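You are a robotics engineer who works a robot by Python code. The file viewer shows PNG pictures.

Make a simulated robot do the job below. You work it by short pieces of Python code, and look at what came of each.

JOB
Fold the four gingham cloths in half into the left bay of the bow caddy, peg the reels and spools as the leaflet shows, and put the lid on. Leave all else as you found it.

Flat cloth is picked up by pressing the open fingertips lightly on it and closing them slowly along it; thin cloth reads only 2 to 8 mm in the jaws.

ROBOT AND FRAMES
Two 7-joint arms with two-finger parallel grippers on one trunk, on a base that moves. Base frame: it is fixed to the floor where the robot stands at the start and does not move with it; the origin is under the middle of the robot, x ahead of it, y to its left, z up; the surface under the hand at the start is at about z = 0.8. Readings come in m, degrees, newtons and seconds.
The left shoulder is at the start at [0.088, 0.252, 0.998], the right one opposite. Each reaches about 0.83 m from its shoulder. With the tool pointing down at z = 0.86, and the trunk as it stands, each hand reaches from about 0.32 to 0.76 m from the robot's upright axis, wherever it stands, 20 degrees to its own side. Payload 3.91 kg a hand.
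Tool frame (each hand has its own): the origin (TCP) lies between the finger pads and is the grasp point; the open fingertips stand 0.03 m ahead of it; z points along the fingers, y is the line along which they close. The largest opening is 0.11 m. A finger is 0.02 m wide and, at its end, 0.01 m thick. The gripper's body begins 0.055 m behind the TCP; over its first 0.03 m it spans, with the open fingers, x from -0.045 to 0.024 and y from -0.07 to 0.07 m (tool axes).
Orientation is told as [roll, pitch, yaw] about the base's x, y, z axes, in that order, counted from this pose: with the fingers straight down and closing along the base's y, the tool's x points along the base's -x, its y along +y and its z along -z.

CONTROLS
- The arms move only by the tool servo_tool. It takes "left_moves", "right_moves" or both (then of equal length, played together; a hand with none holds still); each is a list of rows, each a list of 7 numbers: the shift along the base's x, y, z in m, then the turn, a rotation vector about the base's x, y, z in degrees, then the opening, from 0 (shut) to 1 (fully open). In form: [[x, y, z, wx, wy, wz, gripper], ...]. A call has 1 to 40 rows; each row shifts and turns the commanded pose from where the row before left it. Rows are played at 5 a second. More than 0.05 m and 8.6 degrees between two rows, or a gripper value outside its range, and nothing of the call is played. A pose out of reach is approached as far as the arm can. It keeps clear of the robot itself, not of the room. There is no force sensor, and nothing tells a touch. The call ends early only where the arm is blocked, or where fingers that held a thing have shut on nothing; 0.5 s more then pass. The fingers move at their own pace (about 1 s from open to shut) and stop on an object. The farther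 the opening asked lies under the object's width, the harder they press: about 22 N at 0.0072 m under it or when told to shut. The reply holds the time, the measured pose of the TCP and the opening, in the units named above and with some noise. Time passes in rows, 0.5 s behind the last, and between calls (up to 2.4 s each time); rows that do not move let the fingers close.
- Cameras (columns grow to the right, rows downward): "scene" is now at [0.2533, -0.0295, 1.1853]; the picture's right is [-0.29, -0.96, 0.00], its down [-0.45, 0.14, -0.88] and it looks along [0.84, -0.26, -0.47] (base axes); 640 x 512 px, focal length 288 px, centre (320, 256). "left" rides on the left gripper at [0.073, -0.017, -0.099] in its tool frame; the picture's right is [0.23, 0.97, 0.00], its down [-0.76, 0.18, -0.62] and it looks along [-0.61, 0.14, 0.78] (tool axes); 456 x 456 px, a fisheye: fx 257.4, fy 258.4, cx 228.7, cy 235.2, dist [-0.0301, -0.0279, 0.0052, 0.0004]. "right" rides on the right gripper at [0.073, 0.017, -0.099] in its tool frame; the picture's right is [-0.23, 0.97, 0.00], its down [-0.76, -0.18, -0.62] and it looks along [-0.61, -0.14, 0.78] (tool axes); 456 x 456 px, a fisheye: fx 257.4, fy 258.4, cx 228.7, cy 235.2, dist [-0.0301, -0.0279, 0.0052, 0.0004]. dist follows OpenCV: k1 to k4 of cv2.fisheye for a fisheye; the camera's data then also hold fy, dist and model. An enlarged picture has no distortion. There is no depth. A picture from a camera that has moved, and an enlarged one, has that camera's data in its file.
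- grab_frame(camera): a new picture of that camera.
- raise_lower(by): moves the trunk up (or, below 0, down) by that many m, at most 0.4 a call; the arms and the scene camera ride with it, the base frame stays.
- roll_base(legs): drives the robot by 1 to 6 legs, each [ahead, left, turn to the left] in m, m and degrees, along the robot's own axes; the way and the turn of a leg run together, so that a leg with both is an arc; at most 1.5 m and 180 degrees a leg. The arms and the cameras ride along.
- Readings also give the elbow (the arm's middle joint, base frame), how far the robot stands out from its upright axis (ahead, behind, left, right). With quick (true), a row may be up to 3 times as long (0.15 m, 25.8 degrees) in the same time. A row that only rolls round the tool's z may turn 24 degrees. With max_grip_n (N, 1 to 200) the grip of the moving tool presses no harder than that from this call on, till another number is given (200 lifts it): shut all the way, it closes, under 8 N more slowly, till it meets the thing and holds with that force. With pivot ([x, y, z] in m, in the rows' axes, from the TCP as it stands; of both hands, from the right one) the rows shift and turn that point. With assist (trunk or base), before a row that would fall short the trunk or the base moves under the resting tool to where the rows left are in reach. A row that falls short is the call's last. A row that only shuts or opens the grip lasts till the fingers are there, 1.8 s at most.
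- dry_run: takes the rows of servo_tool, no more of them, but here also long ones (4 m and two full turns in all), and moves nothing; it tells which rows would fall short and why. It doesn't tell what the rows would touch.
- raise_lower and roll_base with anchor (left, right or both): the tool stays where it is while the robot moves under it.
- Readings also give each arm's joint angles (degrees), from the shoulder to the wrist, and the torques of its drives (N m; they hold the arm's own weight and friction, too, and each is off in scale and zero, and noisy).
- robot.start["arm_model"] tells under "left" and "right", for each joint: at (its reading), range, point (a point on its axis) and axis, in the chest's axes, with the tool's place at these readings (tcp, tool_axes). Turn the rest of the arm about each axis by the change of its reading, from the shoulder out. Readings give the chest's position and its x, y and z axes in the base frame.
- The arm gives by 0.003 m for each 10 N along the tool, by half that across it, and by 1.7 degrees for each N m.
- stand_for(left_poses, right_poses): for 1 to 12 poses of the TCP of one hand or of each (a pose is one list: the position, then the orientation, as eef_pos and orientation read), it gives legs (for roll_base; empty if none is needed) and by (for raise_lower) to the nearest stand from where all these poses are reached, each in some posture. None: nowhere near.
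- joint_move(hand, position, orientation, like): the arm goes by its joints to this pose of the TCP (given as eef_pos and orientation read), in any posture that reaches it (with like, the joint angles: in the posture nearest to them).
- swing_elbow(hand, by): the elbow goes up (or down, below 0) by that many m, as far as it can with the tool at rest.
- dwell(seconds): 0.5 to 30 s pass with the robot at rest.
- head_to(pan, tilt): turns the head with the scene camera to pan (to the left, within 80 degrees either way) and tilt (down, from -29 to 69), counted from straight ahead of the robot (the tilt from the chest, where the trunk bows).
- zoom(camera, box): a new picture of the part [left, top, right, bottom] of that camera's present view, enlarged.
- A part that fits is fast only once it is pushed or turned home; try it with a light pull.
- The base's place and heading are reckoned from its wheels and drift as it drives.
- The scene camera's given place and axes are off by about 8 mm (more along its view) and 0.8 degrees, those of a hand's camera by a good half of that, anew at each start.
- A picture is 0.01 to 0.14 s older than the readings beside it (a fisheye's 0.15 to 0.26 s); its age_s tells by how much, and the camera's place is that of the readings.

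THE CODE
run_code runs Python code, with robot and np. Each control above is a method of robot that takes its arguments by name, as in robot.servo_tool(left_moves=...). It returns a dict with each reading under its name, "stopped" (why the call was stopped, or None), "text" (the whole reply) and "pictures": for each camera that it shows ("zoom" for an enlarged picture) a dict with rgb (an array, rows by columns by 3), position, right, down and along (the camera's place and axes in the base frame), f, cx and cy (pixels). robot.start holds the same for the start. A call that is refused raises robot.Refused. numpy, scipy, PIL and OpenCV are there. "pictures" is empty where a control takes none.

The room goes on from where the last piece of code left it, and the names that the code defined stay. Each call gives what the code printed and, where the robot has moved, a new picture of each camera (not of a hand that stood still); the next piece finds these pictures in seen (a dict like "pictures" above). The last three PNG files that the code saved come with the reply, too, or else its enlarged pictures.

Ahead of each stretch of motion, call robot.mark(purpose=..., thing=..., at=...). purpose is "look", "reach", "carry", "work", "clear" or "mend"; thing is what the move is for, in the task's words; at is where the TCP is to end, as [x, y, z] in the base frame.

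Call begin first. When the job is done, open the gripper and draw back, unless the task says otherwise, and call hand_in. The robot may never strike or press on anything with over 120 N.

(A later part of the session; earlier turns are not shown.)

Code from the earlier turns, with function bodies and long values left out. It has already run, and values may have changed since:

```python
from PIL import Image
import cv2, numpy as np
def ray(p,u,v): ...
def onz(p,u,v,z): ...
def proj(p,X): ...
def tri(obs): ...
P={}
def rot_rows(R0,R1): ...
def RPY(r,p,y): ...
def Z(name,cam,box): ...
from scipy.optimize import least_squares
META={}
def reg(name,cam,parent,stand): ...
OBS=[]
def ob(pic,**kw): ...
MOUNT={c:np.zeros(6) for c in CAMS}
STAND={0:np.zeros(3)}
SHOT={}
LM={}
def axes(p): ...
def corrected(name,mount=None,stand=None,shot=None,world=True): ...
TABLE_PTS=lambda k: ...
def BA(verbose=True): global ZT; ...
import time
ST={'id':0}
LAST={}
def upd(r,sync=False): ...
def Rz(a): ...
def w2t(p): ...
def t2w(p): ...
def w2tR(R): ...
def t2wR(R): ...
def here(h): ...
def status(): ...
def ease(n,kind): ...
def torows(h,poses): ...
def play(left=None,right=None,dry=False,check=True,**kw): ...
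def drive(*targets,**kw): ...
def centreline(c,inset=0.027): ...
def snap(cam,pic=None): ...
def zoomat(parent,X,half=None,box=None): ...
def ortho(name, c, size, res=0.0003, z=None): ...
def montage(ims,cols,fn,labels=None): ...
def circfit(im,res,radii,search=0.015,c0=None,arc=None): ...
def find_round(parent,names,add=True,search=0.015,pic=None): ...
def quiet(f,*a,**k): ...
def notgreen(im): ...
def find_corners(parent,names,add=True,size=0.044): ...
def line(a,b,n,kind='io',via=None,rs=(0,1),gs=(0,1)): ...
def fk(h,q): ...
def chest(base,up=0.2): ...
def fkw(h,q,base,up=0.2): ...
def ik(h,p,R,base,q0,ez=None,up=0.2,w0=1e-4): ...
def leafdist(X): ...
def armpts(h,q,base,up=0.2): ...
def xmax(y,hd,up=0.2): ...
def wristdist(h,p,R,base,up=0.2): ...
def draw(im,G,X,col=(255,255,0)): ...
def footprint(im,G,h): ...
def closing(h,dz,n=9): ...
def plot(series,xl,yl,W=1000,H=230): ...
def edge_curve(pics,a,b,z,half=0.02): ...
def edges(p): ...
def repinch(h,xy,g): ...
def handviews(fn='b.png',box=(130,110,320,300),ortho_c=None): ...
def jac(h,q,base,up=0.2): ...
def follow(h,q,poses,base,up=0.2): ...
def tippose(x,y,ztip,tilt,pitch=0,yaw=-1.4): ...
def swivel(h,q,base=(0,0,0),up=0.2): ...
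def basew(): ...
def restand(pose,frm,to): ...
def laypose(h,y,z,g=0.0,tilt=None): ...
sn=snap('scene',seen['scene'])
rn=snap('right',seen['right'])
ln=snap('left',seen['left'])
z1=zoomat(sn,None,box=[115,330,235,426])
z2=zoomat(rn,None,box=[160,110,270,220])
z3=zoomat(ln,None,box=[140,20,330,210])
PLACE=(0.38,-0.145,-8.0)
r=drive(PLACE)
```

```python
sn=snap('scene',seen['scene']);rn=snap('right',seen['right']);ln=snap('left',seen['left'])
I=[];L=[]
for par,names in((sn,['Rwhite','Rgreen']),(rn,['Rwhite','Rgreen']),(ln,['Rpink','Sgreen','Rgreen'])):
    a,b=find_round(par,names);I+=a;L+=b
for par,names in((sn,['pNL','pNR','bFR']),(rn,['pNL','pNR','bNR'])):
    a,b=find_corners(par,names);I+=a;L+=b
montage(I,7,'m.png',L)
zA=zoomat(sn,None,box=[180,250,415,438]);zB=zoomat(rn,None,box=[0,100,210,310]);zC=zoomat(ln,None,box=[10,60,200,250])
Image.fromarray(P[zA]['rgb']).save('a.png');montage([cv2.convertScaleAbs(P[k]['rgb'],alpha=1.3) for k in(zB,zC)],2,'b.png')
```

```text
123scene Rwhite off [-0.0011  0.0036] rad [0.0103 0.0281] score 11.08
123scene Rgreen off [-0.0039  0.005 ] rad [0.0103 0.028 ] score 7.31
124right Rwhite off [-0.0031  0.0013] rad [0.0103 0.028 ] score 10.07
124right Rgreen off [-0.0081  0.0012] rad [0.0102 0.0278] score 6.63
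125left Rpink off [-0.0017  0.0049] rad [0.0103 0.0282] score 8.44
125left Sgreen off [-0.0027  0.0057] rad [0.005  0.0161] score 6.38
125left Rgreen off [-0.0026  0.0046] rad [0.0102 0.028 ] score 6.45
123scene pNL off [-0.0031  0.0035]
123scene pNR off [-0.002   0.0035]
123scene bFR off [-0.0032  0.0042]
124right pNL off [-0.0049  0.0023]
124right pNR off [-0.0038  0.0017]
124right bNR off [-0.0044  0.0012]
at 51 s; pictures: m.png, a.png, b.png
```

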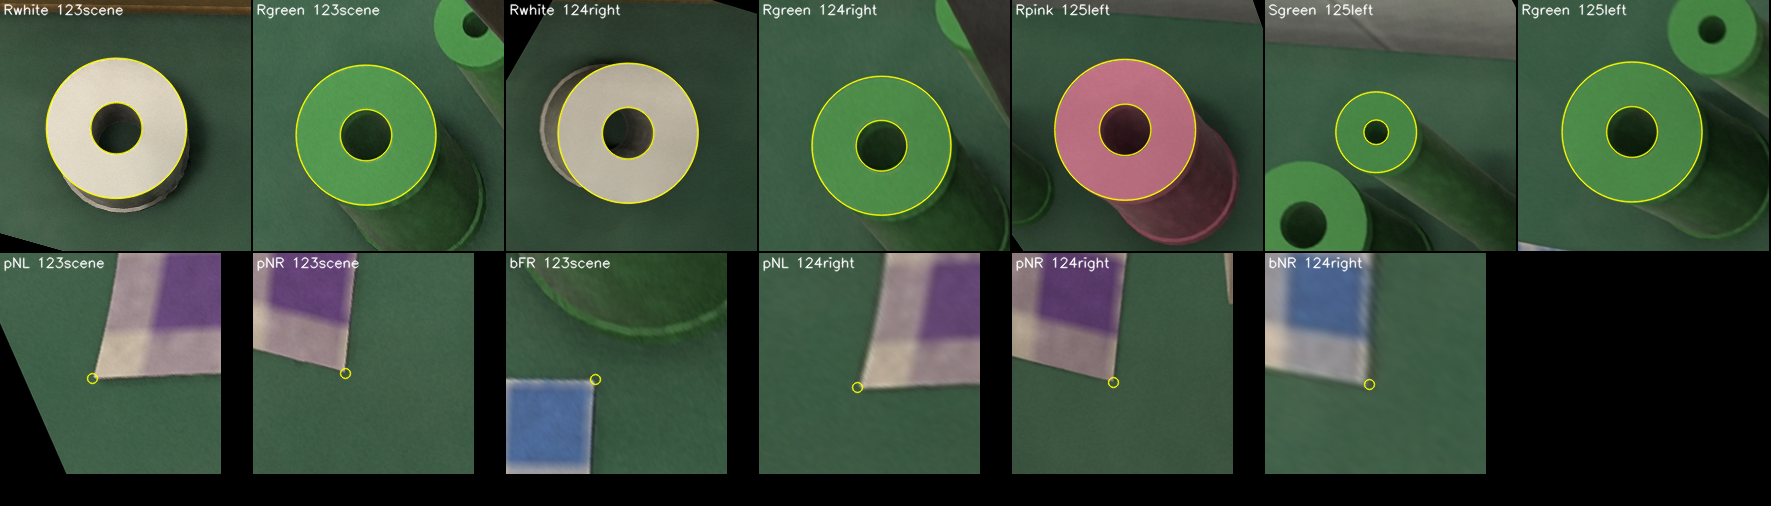

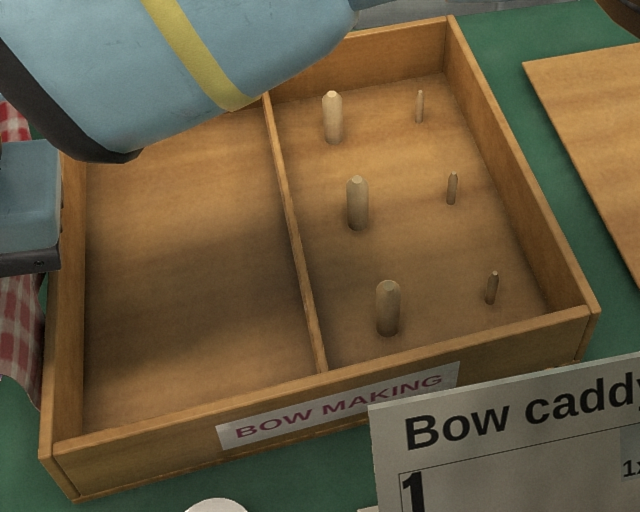

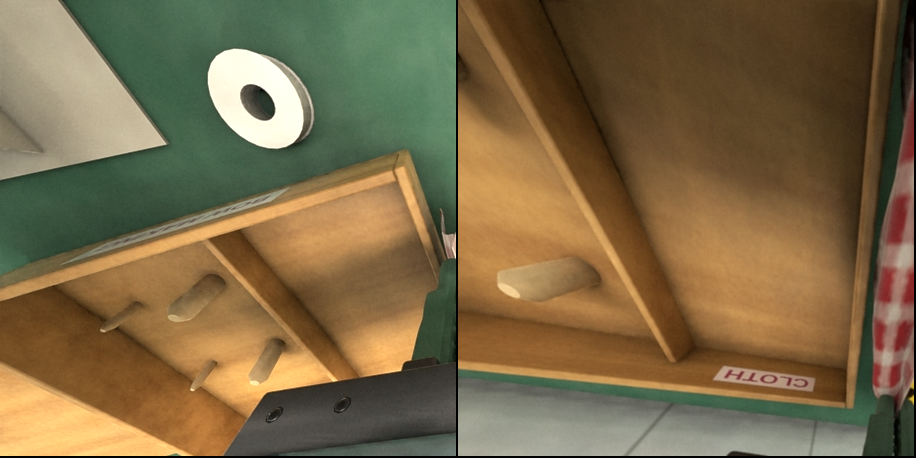

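```python
ob(zA,cFLt=(38,458),cFLb=(73,503),cBRt=(455,15),cFRt=(601,312),pegB=(331,93),pegM=(356,178),pegF=(389,284),thinB=(420,91),thinM=(454,173),thinF=(496,272))
ob(zB,pegF=(174,318),pegM=(254,383),thinF=(102,331),thinM=(193,389))
ob(zC,pegB=(51,290),divB=(217,361),cBLt=(394,407))
LM['cFRt']=np.array([0.756,-0.41,0.877])
t0=time.time();BA();print(time.time()-t0)
for k in('cFLt','cFLb','cBLt','cBRt','cFRt','divB','pegF','pegM','pegB','thinF','thinM','thinB','pegBb','pegMb','Rwhite','Rgreen','Rpink','Sgreen'): print(k,LM[k])
def grid(im,G,step=0.05):
    res=abs(G[0,0,0]-G[1,0,0])
    for x in np.arange(np.ceil(G[-1,0,0]/step)*step,G[0,0,0],step):
        v=int(round((G[0,0,0]-x)/res));cv2.line(im,(0,v),(im.shape[1],v),(0,255,255),1);cv2.putText(im,'%.2f'%x,(0,v-2),0,0.4,(255,255,255))
    for y in np.arange(np.ceil(G[0,-1,1]/step)*step,G[0,0,1],step):
        u=int(round((G[0,0,1]-y)/res));cv2.line(im,(u,0),(u,im.shape[0]),(0,255,255),1);cv2.putText(im,'%.2f'%y,(u+2,12),0,0.4,(255,255,255))
    return im
ims=[]
for z in(0.876,0.843,0.806):
    im,G=ortho(zA,[0.92,-0.23,z],(0.36,0.41),0.0007);ims.append(grid(im.copy(),G))
montage(ims,3,'a.png');status()
```

```text
cost 81.3770288686608 ZT 0.7950616551604501
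scene [0.0047 0.0025 0.007 ] [ 0.3231  0.5847 -0.155 ]
left [0.0034 0.0012 0.0003] [0.2969 0.1567 0.0563]
right [ 0.0033 -0.0002 -0.0049] [-0.1788 -0.0291  0.2029]
stand 1 [0.0019 0.0006] 0.4303433029732288
stand 2 [0.0033 0.0005] 0.19894522329216746
outliers [('z3_caddy', 'cBRt', array([-2.7,  0.3])), ('z_caddy1', 'cFLt', array([-1.7, -2.8])), ('z_caddy1', 'cFLb', array([-3.5, -0.6])), ('z_caddy1', 'cBRt', array([3.4, 2.3])), ('z_r_base', 'Rred', array([3.1, 1.6]))]
27.140580415725708
cFLt [ 0.7659 -0.0452  0.8783]
cFLb [ 0.7677 -0.0455  0.7963]
cBLt [ 1.0752 -0.0516  0.8768]
cBRt [ 1.0708 -0.4114  0.8753]
cFRt [ 0.778  -0.4241  0.83  ]
divB [ 1.0654 -0.2253  0.8438]
pegF [ 0.8228 -0.2743  0.8644]
pegM [ 0.9169 -0.2761  0.8646]
pegB [ 1.0104 -0.2779  0.8652]
thinF [ 0.8212 -0.3573  0.8451]
thinM [ 0.9154 -0.3587  0.8443]
thinB [ 1.0093 -0.3603  0.8453]
pegBb [ 1.0059 -0.2764  0.808 ]
pegMb [ 0.9112 -0.274   0.809 ]
Rwhite [ 0.7087 -0.1308  0.8226]
Rgreen [1.101  0.2692 0.8228]
Rpink [1.124  0.1379 0.8228]
Sgreen [1.1202 0.2079 0.846 ]
left w [ 1.0069 -0.0331  0.978 ] ori [10.0, -8.9, -1.5] err [0. 0. 0.] wid 0.0028 elbow [0.7848 0.1741 1.2009] 
   q [110.4, 25.7, -98.2, 75.2, -100.2, 86.1, -122.4] tq [21.79, -1.16, 10.22, -0.49, -0.12, -0.22, 0.03]
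right w [ 0.8096 -0.0288  0.9787] ori [9.8, 0.1, -1.3] err [0. 0. 0.] wid 0.0022 elbow [ 0.7165 -0.3411  1.2569] 
   q [121.6, -12.9, -110.0, 77.1, 109.8, -61.6, 77.5] tq [20.6, 1.63, 10.9, -3.8, 0.38, 0.06, 0.09]
t 49.4 base [0.376, -0.147, -7.7] chest [0.4039, -0.1504, 1.2071]
at 51 s; pictures: a.png
```

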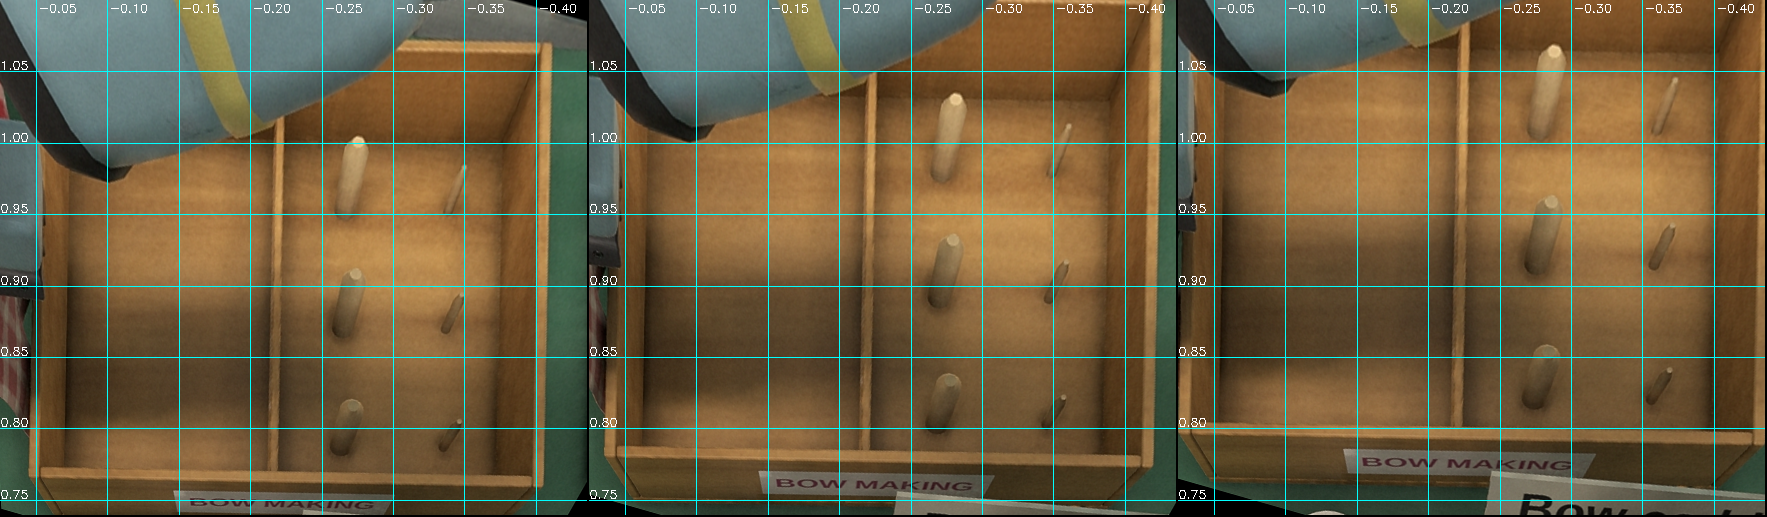

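```python
def laypath(h,pts,g=0.0): return [laypose(h,y,z,g) for y,z in pts]
pts=[(-0.036,0.946),(-0.047,0.939),(-0.061,0.928),(-0.076,0.914),(-0.091,0.899),(-0.106,0.884),(-0.120,0.870),(-0.133,0.858),(-0.144,0.849)]
robot.mark(purpose='carry',thing='lay the folded red gingham cloth in the left bay',at=[float(x) for x in w2t(laypose('left',-0.185,0.826)[0])])
r=play(laypath('left',pts),laypath('right',pts));status()
print(leafdist(armpts('right',LAST['right_joint angles'],basew())))
```

```text
left w [ 1.0093 -0.1546  0.8787] ori [10.0, -8.9, -1.5] err [-0.0005 -0.0005  0.0005] wid 0.0028 elbow [0.7832 0.0393 1.1391] 
   q [100.0, 2.3, -100.2, 48.5, -103.5, 78.9, -122.9] tq [22.57, -0.3, 7.23, 0.32, -0.24, -0.49, 0.05]
right w [ 0.8113 -0.1494  0.8795] ori [9.8, 0.0, -1.3] err [-0.0006 -0.0002  0.001 ] wid 0.0022 elbow [ 0.7248 -0.4338  1.2221] 
   q [116.0, 2.6, -121.3, 91.4, 99.2, -49.4, 77.2] tq [21.21, -0.97, 10.1, -2.03, 0.43, -0.02, 0.05]
t 53.1 base [0.3761, -0.1471, -7.7] chest [0.4037, -0.1505, 1.2067]
0.1277465319971153
at 53 s; pictures: scene, right, left
```

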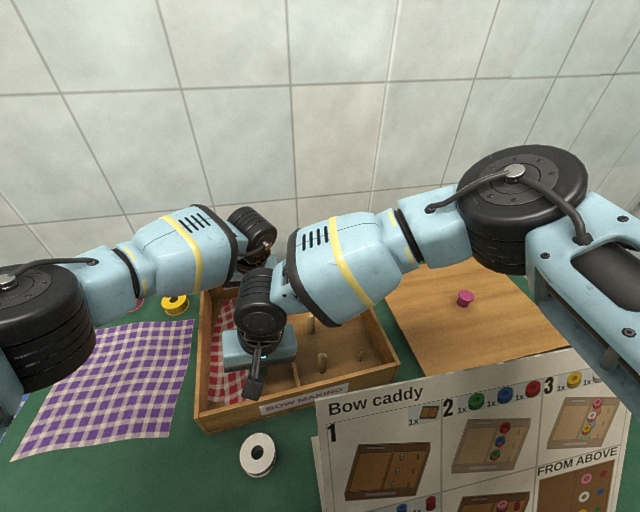

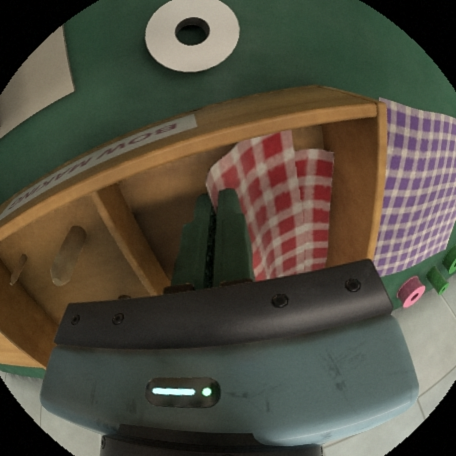

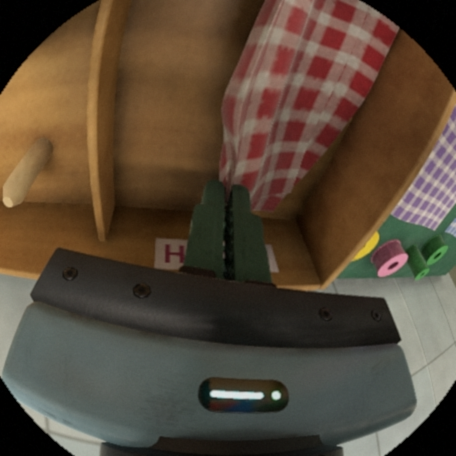

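```python
def bayviews(z=0.812,fn='a.png',cams=('scene','right','left'),res=0.0006):
    ims=[];names=[]
    for c in cams:
        par=snap(c);names.append(par)
        pic=zoomat(par,[0.92,-0.14,z],half=95) if c=='scene' else par
        im,G=ortho(pic,[0.92,-0.137,z],(0.33,0.21),res);im=cv2.convertScaleAbs(im,alpha=1.4)
        draw(im,G,[[0.773,-0.0535,z],[1.066,-0.0595,z],[1.063,-0.221,z],[0.770,-0.2155,z]]);ims.append(grid(im,G))
    montage(ims,3,fn,None);return names
nm=bayviews()
za=zoomat(nm[1],None,box=[180,100,360,280]);zb_=zoomat(nm[2],None,box=[180,10,400,230]);zc_=zoomat(nm[0],None,box=[180,280,360,424])
montage([cv2.convertScaleAbs(P[k]['rgb'],alpha=1.5) for k in(za,zb_,zc_)],3,'b.png')
```

```text
at 53 s; pictures: a.png, b.png
```

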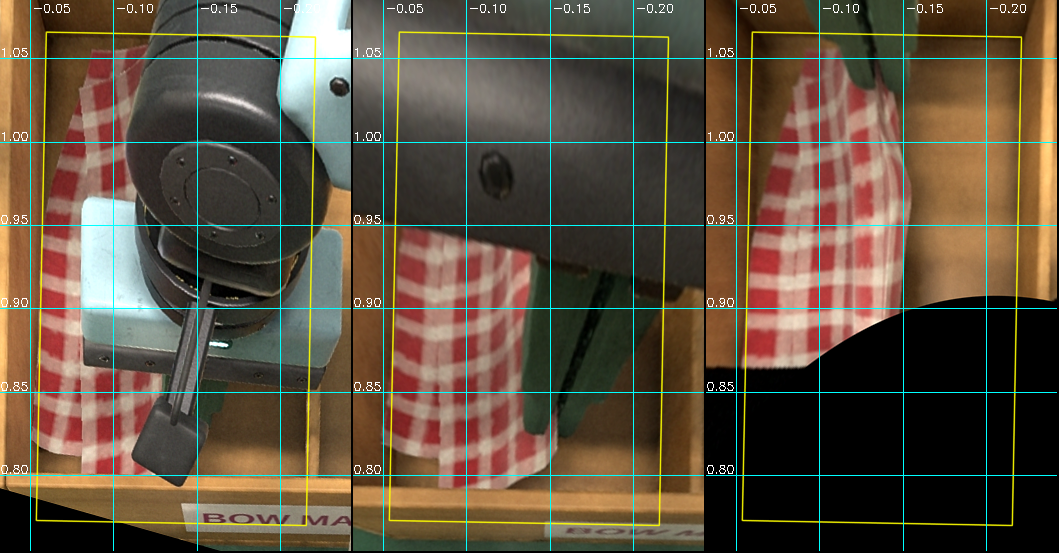

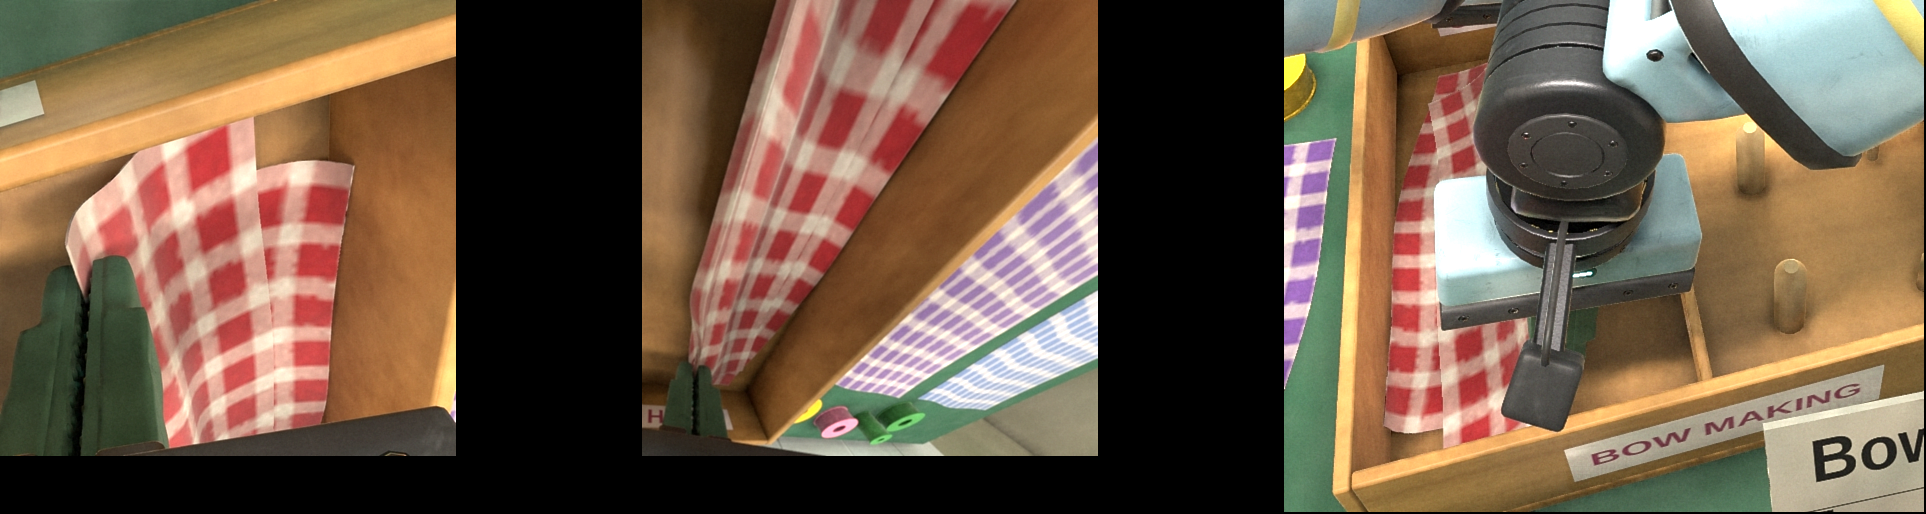

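```python
pr_=[(-0.152,0.843),(-0.162,0.837),(-0.172,0.832),(-0.180,0.829),(-0.185,0.827)]
pl_=[(-0.150,0.843),(-0.158,0.837),(-0.166,0.832),(-0.173,0.829),(-0.177,0.827)]
r=play(laypath('left',pl_),laypath('right',pr_));status()
nm=bayviews()
za=zoomat(nm[1],None,box=[160,100,360,300]);zb_=zoomat(nm[2],None,box=[160,10,400,250]);zc_=zoomat(nm[0],None,box=[180,280,360,424])
montage([cv2.convertScaleAbs(P[k]['rgb'],alpha=1.5) for k in(za,zb_,zc_)],3,'b.png')
```

```text
left w [ 1.0094 -0.1866  0.8564] ori [10.0, -8.9, -1.5] err [-0.0004  0.0005  0.0002] wid 0.0028 elbow [ 0.7655 -0.0129  1.123 ] 
   q [96.9, -7.0, -100.3, 33.9, -103.5, 76.7, -127.5] tq [23.4, -1.33, 4.92, 0.36, -0.14, -0.41, 0.01]
right w [ 0.8116 -0.1901  0.857 ] ori [9.8, 0.0, -1.4] err [-0.0003  0.0001  0.0005] wid 0.0022 elbow [ 0.7199 -0.4658  1.2109] 
   q [114.3, 8.0, -123.6, 94.1, 95.9, -47.3, 75.5] tq [21.97, -0.28, 9.81, -0.88, 0.42, -0.05, 0.08]
t 54.6 base [0.3761, -0.1471, -7.7] chest [0.4038, -0.1502, 1.2066]
at 55 s; pictures: scene, right, left, a.png, b.png
```

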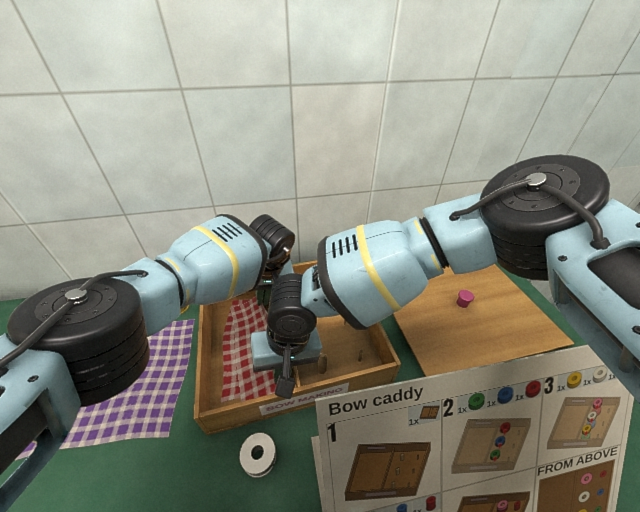

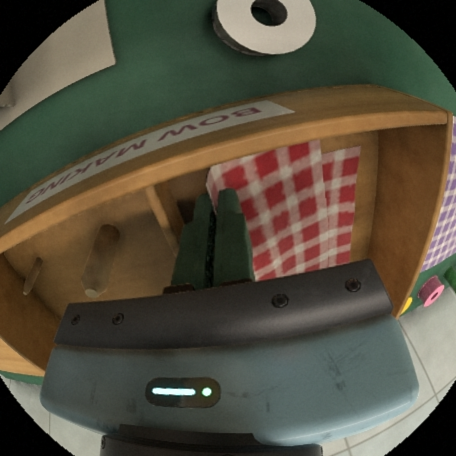

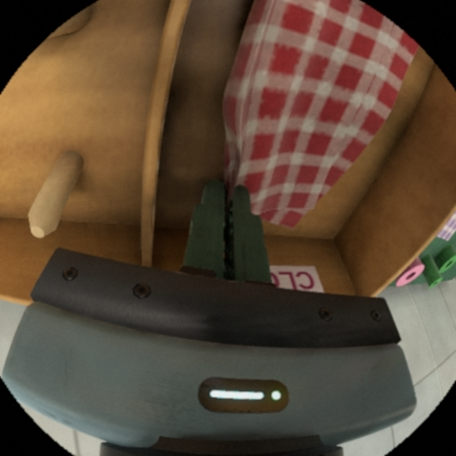

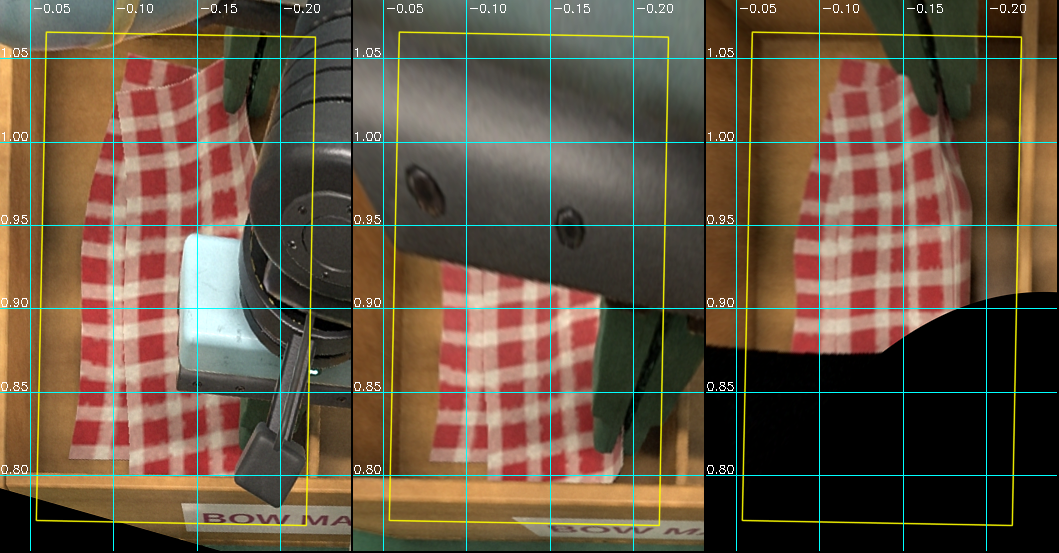

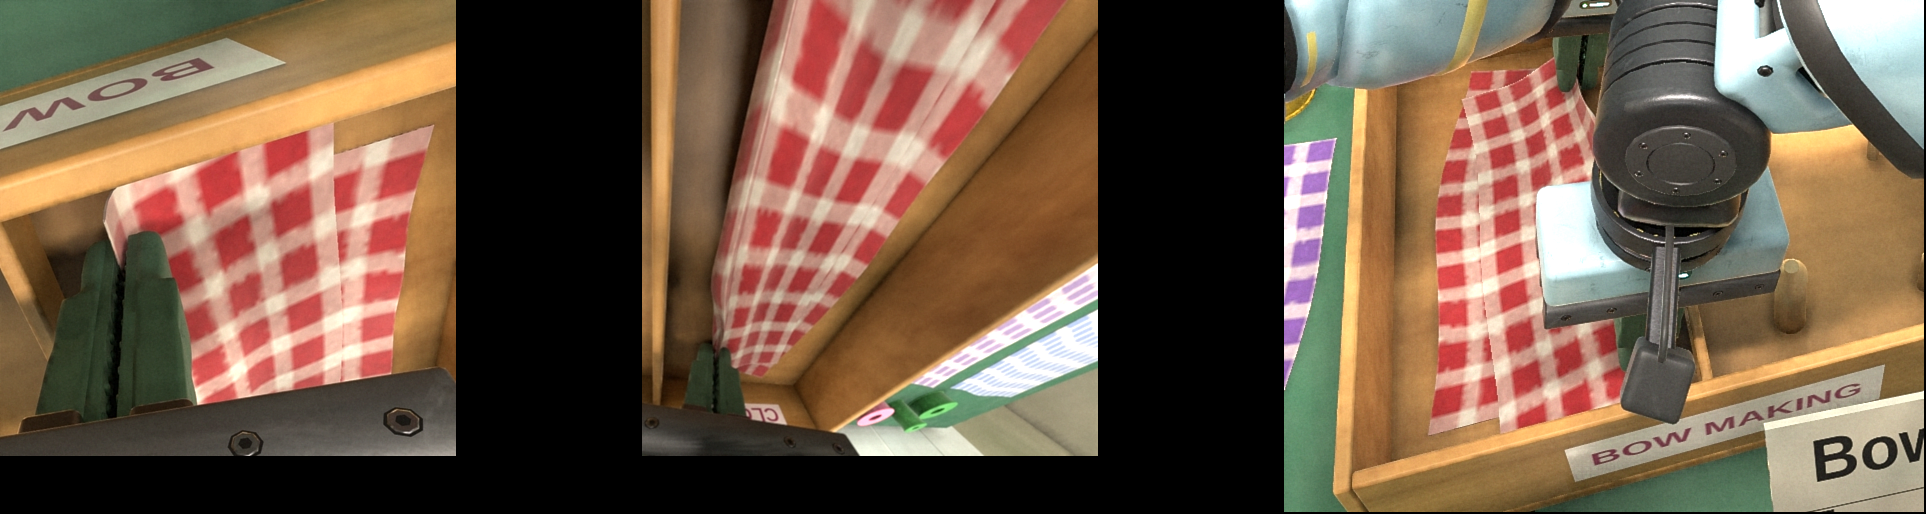

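```python
robot.mark(purpose='clear',thing='let go of the red gingham cloth',at=[float(x) for x in w2t(laypose('left',-0.11,0.95)[0])])
def release(h,y0,z0,g=0.2):
    return [laypose(h,y0,z0,g*0.6),laypose(h,y0,z0,g),laypose(h,y0,z0+0.002,g),laypose(h,y0-0.002,z0+0.010,g),laypose(h,y0-0.005,z0+0.022,g),laypose(h,y0-0.008,z0+0.037,g),laypose(h,y0-0.008,z0+0.055,g)]
G1=0.074/0.11
Lp=release('left',-0.177,0.827);Rp=release('right',-0.185,0.827)
Lp+=line(Lp[-1],tippose(1.01,-0.10,0.95,0,0,-5)+(G1,),7,'out',via=[Lp[-1][0]+[0,0,0.05]])
Rp+=line(Rp[-1],tippose(0.815,-0.085,0.95,0,0,-5)+(G1,),7,'out',via=[Rp[-1][0]+[0,0,0.05]])
r=play(Lp,Rp);status()
nm=bayviews()
za=zoomat(nm[1],None,box=[20,110,260,350]);zb_=zoomat(nm[2],None,box=[60,20,300,260]);zc_=zoomat(nm[0],None,box=[180,280,360,424])
montage([cv2.convertScaleAbs(P[k]['rgb'],alpha=1.5) for k in(za,zb_,zc_)],3,'b.png')
```

```text
left w [ 1.0099 -0.0997  0.9808] ori [0.1, -0.2, -5.2] err [-0.0001  0.0003  0.0008] wid 0.0744 elbow [0.7928 0.1193 1.1849] 
   q [107.0, 16.3, -90.7, 59.6, -91.6, 87.5, -134.0] tq [22.27, -0.21, 9.26, 1.22, 0.15, -0.23, -0.02]
right w [ 0.8138 -0.0848  0.9802] ori [0.0, -0.2, -5.2] err [-0.0012  0.0002  0.0002] wid 0.0744 elbow [ 0.7145 -0.3569  1.2781] 
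   q [125.6, -10.3, -113.8, 80.6, 111.3, -67.5, 80.7] tq [21.96, 2.53, 9.53, -4.25, -0.12, 0.04, 0.19]
t 58.3 base [0.3761, -0.1471, -7.7] chest [0.4035, -0.1502, 1.2069]
at 58 s; pictures: scene, right, left, a.png, b.png
```

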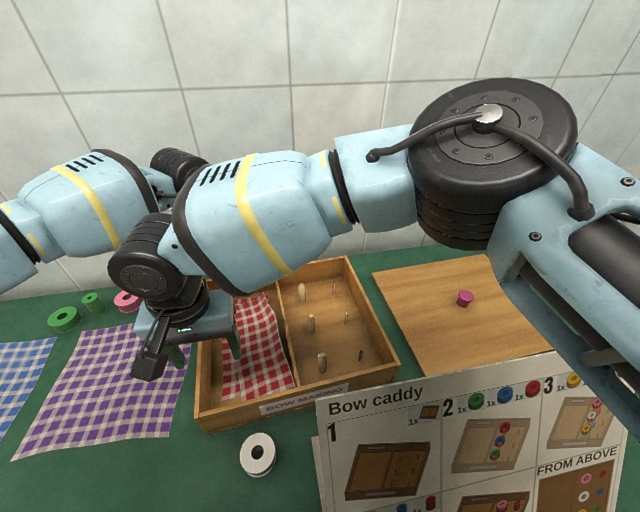

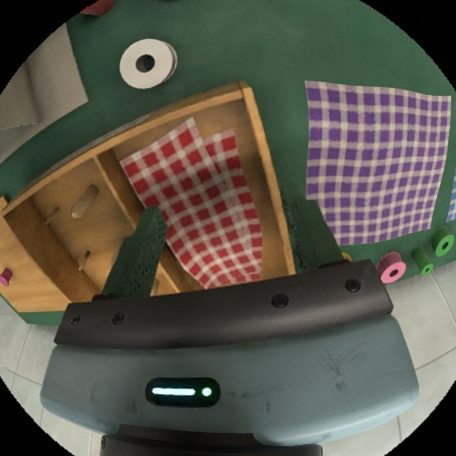

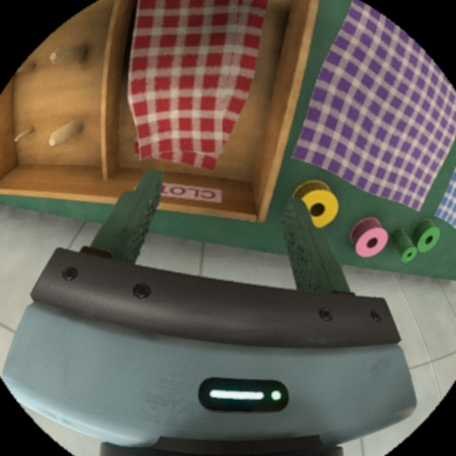

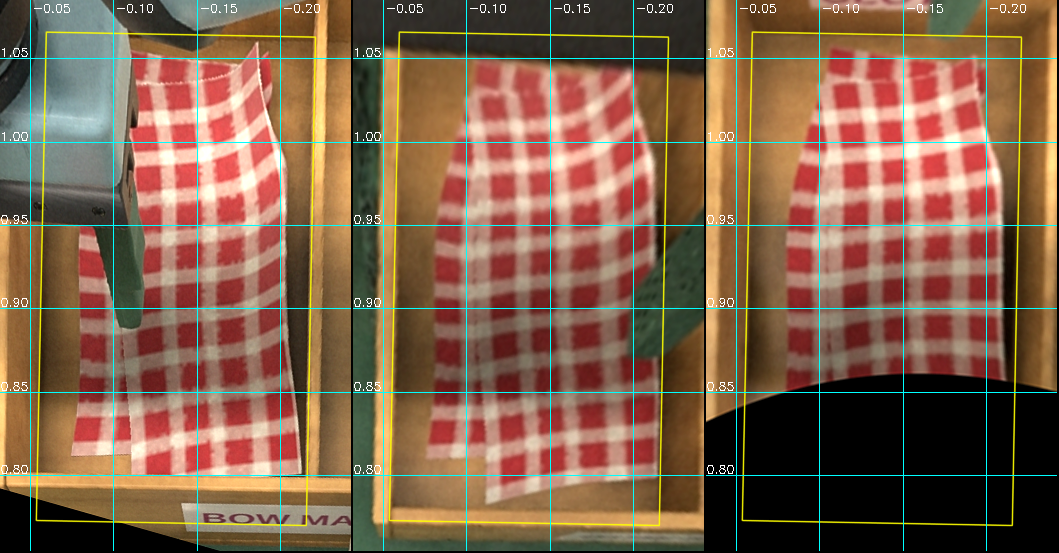

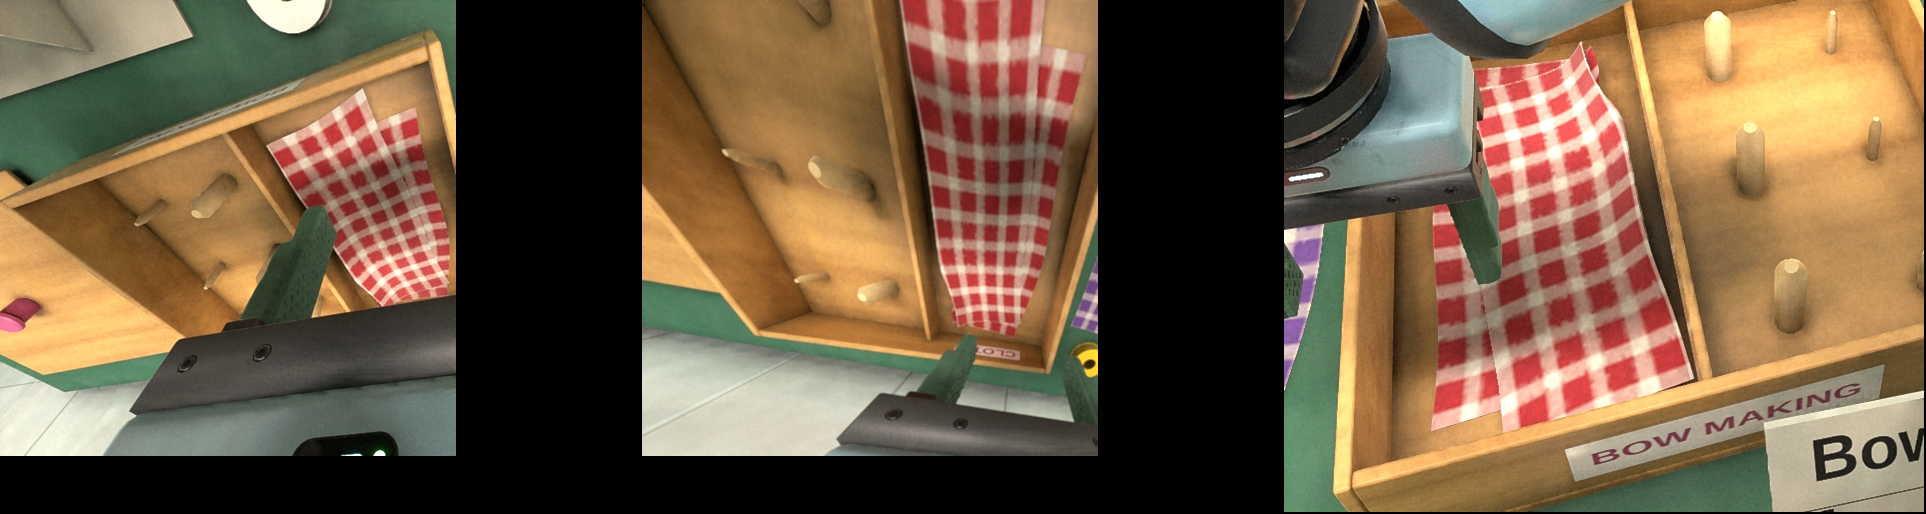

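```python
za=zoomat(nm[2],None,box=[115,70,255,210]);zb_=zoomat(nm[1],None,box=[105,95,255,245]);zc_=zoomat(nm[0],None,box=[215,280,322,366])
montage([cv2.convertScaleAbs(P[k]['rgb'],alpha=1.6) for k in(za,zb_,zc_)],3,'b.png')
```

```text
at 58 s; pictures: b.png
```

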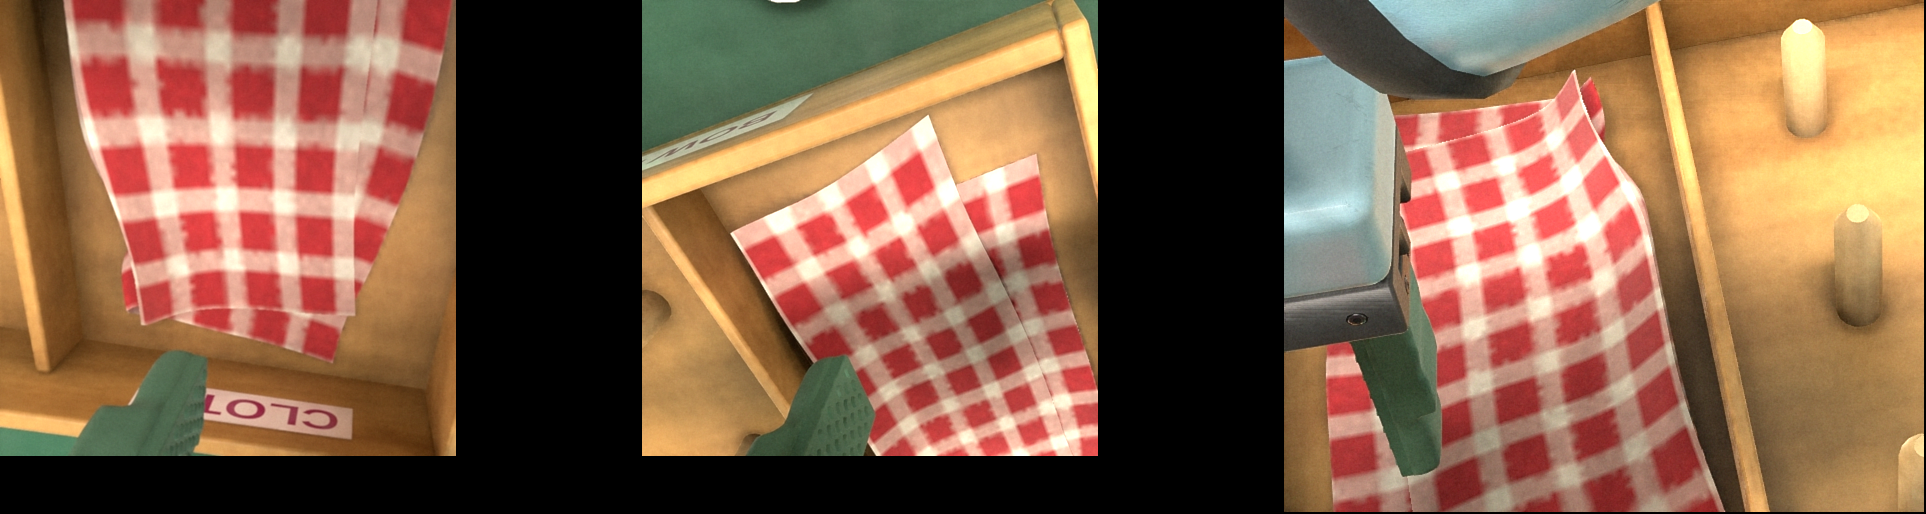

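```python
robot.mark(purpose='work',thing='square the upper corner of the folded red gingham cloth',at=[float(x) for x in w2t([0.805,-0.102,0.839])])
Rn=RPY(0,0,-1.5)
a=(np.array([0.797,-0.123,0.852]),Rn,0.0)
Rp=line(here('right'),a,7,'io',via=[[0.80,-0.12,0.93]],gs=(0,0.5))+[(np.array([0.797,-0.123,z]),Rn,0.0) for z in(0.845,0.8405)]
qs=follow('right',LAST['right_joint angles'],Rp,basew());print('leaf',min(leafdist(armpts('right',q,basew())) for q in qs))
r=play(None,Rp);status()
```

```text
leaf 0.10616750930319649
left w [ 1.01   -0.0998  0.9799] ori [0.2, -0.2, -5.2] err [-0.      0.0002 -0.0001] wid 0.0744 elbow [0.7918 0.1182 1.185 ] 
   q [106.7, 16.1, -90.8, 59.3, -91.7, 87.3, -134.1] tq [22.92, -0.73, 9.21, 1.14, 0.14, -0.2, 0.01]
right w [ 0.797  -0.1233  0.8414] ori [0.0, 0.0, -1.7] err [-0.     -0.0003  0.0009] wid 0.0 elbow [ 0.7256 -0.374   1.1969] 
   q [111.5, -7.9, -123.6, 83.0, 97.1, -56.8, 82.1] tq [20.98, 0.14, 8.9, -3.03, -0.13, 0.04, 0.08]
t 60.5 base [0.3762, -0.1471, -7.7] chest [0.4034, -0.1501, 1.2075]
at 61 s; pictures: scene, right
```

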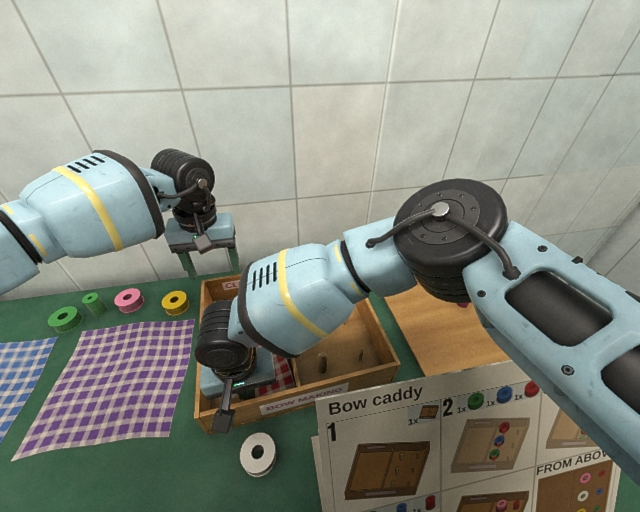

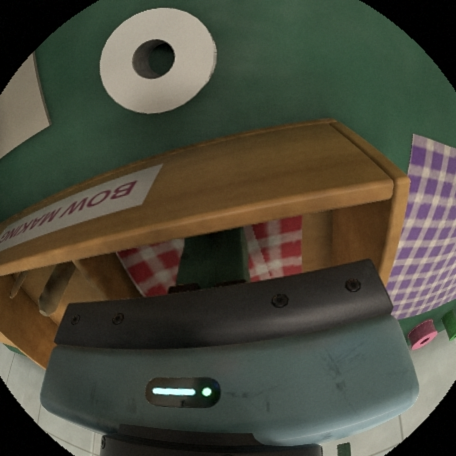

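```python
z0=0.8385
Rp=[(np.array([0.797,-0.123,z0]),Rn,0.0)]+[(np.array([0.797+0.009*s,-0.123+0.023*s,z0]),Rn,0.0) for s in(0.15,0.4,0.65,0.88,1.0)]+[(np.array([0.806,-0.100,z]),Rn,0.0) for z in(0.843,0.853)]
Rp+=line(Rp[-1],tippose(0.815,-0.085,0.95,0,0,-5)+(G1,),6,'out',gs=(0.4,1))
r=play(None,Rp);status()
nm=bayviews()
zb_=zoomat(nm[1],None,box=[105,95,255,245]);zc_=zoomat(nm[0],None,box=[180,280,360,424])
montage([cv2.convertScaleAbs(P[k]['rgb'],alpha=1.6) for k in(zb_,zc_)],3,'b.png')
```

```text
left w [ 1.01   -0.0999  0.9801] ori [0.2, -0.2, -5.2] err [-0.      0.0001  0.0001] wid 0.0744 elbow [0.7929 0.1182 1.185 ] 
   q [106.7, 16.1, -90.8, 59.3, -91.7, 87.4, -134.1] tq [22.1, -0.22, 9.2, 1.28, 0.2, -0.2, 0.04]
right w [ 0.8153 -0.0851  0.9812] ori [0.1, -0.3, -4.9] err [ 0.0003 -0.0001  0.0012] wid 0.0735 elbow [ 0.7205 -0.368   1.253 ] 
   q [120.3, -8.3, -107.9, 80.5, 104.2, -72.9, 82.1] tq [21.36, 0.75, 10.58, -3.9, -0.01, -0.09, 0.11]
t 63.7 base [0.3761, -0.1471, -7.7] chest [0.4033, -0.1503, 1.2073]
at 64 s; pictures: scene, right, a.png, b.png
```

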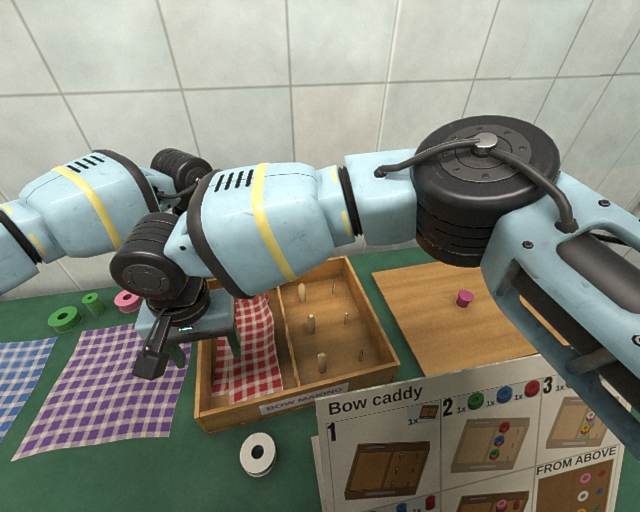

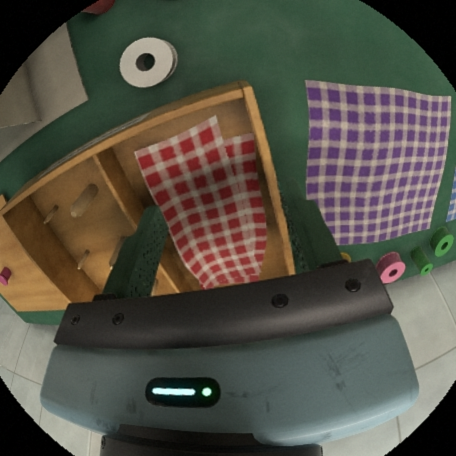

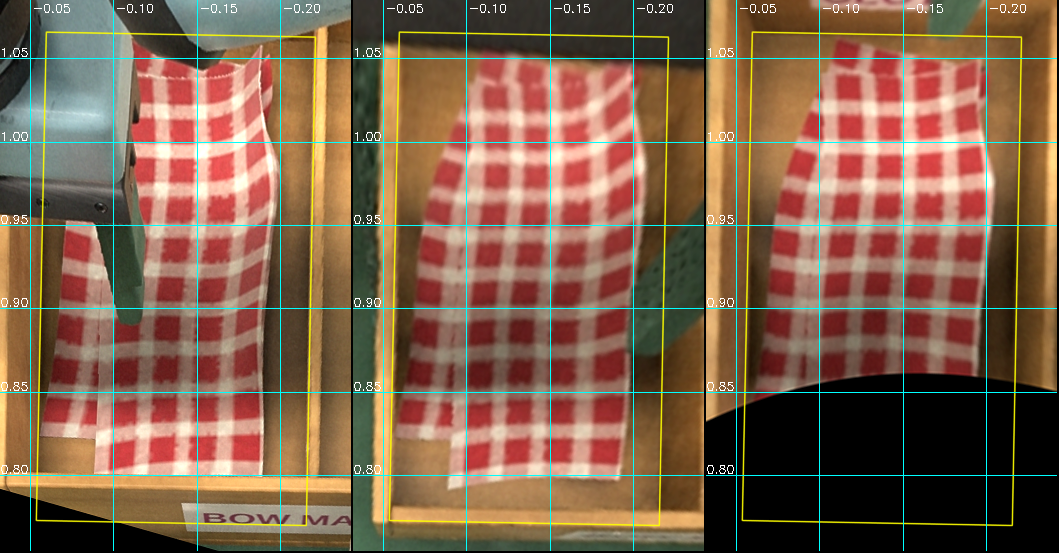

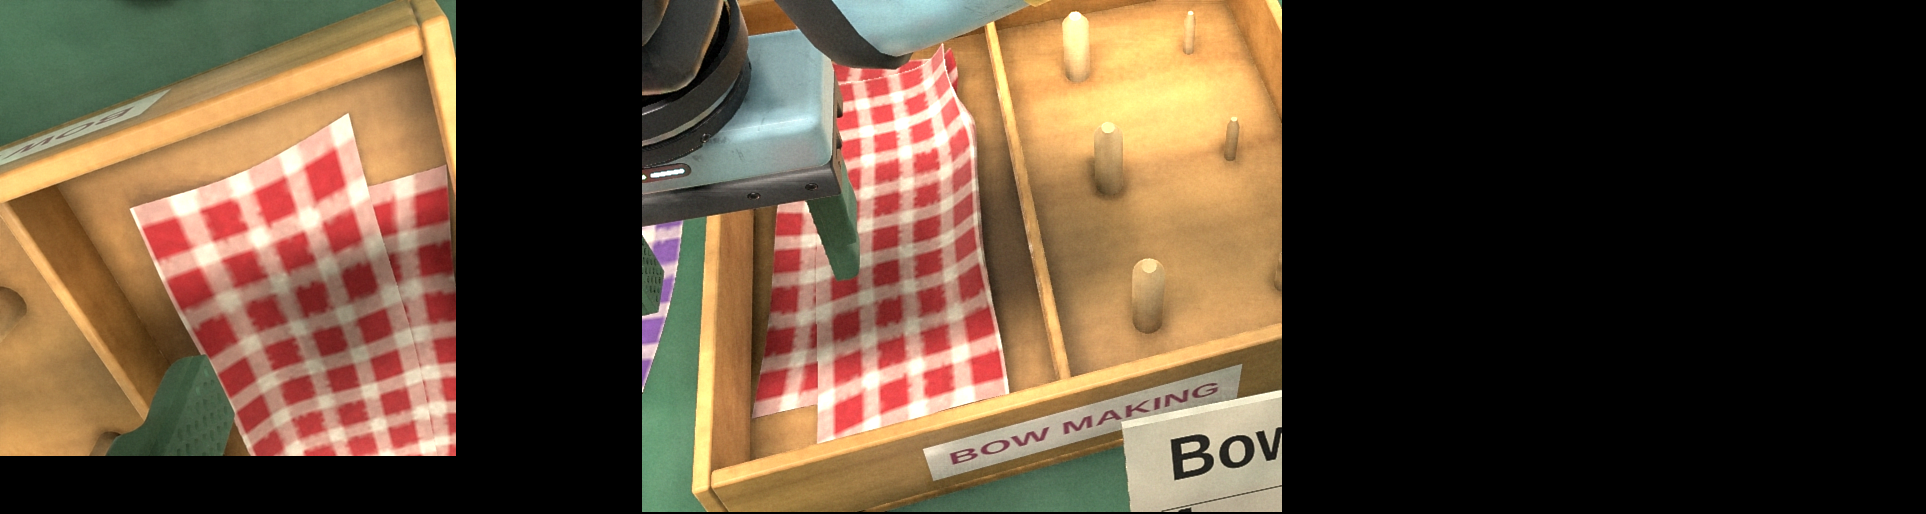

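```python
def pinchpts(c,inset=0.034):
    n=LM[c+'NL']+(LM[c+'NR']-LM[c+'NL'])*3/7;f=LM[c+'FL']+(LM[c+'FR']-LM[c+'FL'])*3/7;e=(f-n)/np.linalg.norm(f-n)
    return n+e*inset,f-e*inset,np.degrees(np.arctan2(e[1],e[0]))
n,f,yaw=pinchpts('p');print(n,f,yaw)
robot.mark(purpose='reach',thing='purple gingham cloth',at=[float(x) for x in w2t(np.r_[f[:2],0.829])])
r=drive((0.395,0.095,-8));status()
def locate(use_full=False):
    # refit only this stand and its shots against the known landmarks
    sid=ST['id'];oo=[o for o in OBS if META[o[0]]['stand']==sid];shots=sorted({META[o[0]]['parent'] for o in oo});pics=sorted({o[0] for o in oo})
    def res(x):
        sh={s:x[3+6*i:9+6*i] for i,s in enumerate(shots)};R=[]
        for p in pics:
            o=[a for a in oo if a[0]==p];q=corrected(p,MOUNT,{sid:x[:3]},sh);X=np.array([LM[a[1]] for a in o])
            dist=np.linalg.norm(X-q['position'],axis=1)[:,None];sig=np.hypot(1.2,0.0007*P[p]['f']/dist)
            R.append(((proj(q,X)-np.array([a[2:4] for a in o]))/sig).ravel())
        for s in shots: R.append(sh[s]/(np.array([.0007]*3+[.001]*3) if META[s]['cam']=='scene' else np.array([.002]*3+[.004]*3)))
        R.append((x[:3]-STAND[sid])/0.03);return np.concatenate(R)
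    s=least_squares(res,np.r_[STAND[sid],np.zeros(6*len(shots))],loss='soft_l1',f_scale=2,x_scale=0.01)
    STAND[sid]=s.x[:3]
    for i,k in enumerate(shots): SHOT[k]=s.x[3+6*i:9+6*i]
    print('stand',sid,STAND[sid][:2],np.degrees(STAND[sid][2]),'cost',round(s.cost,1),'base',np.round(basew(),3),{k:np.round(SHOT[k][:3],4) for k in shots if META[k]['cam']!='scene'})
```

```text
[0.8341 0.156  0.797 ] [1.018  0.13   0.7971] -8.05677783223204
legs [[-0.017  0.24  -0.499]] took 3.0999999999999943 -> [0.3957, 0.0895, -8.3]
left w [1.0249 0.1352 0.9803] ori [0.2, -0.2, -5.6] err [0. 0. 0.] wid 0.0744 elbow [0.8091 0.3553 1.1851] 
   q [106.7, 16.1, -90.8, 59.3, -91.7, 87.4, -134.1] tq [22.66, -0.32, 8.94, 0.32, 0.14, -0.23, 0.0]
right w [0.8295 0.152  0.9803] ori [0.1, -0.3, -5.3] err [0. 0. 0.] wid 0.0735 elbow [ 0.7338 -0.13    1.2529] 
   q [120.3, -8.3, -107.9, 80.6, 104.1, -72.8, 82.2] tq [21.97, 1.36, 10.55, -3.55, -0.03, -0.06, 0.14]
t 66.8 base [0.3957, 0.0895, -8.3] chest [0.4185, 0.0897, 1.2075]
at 67 s; pictures: scene, right, left
```

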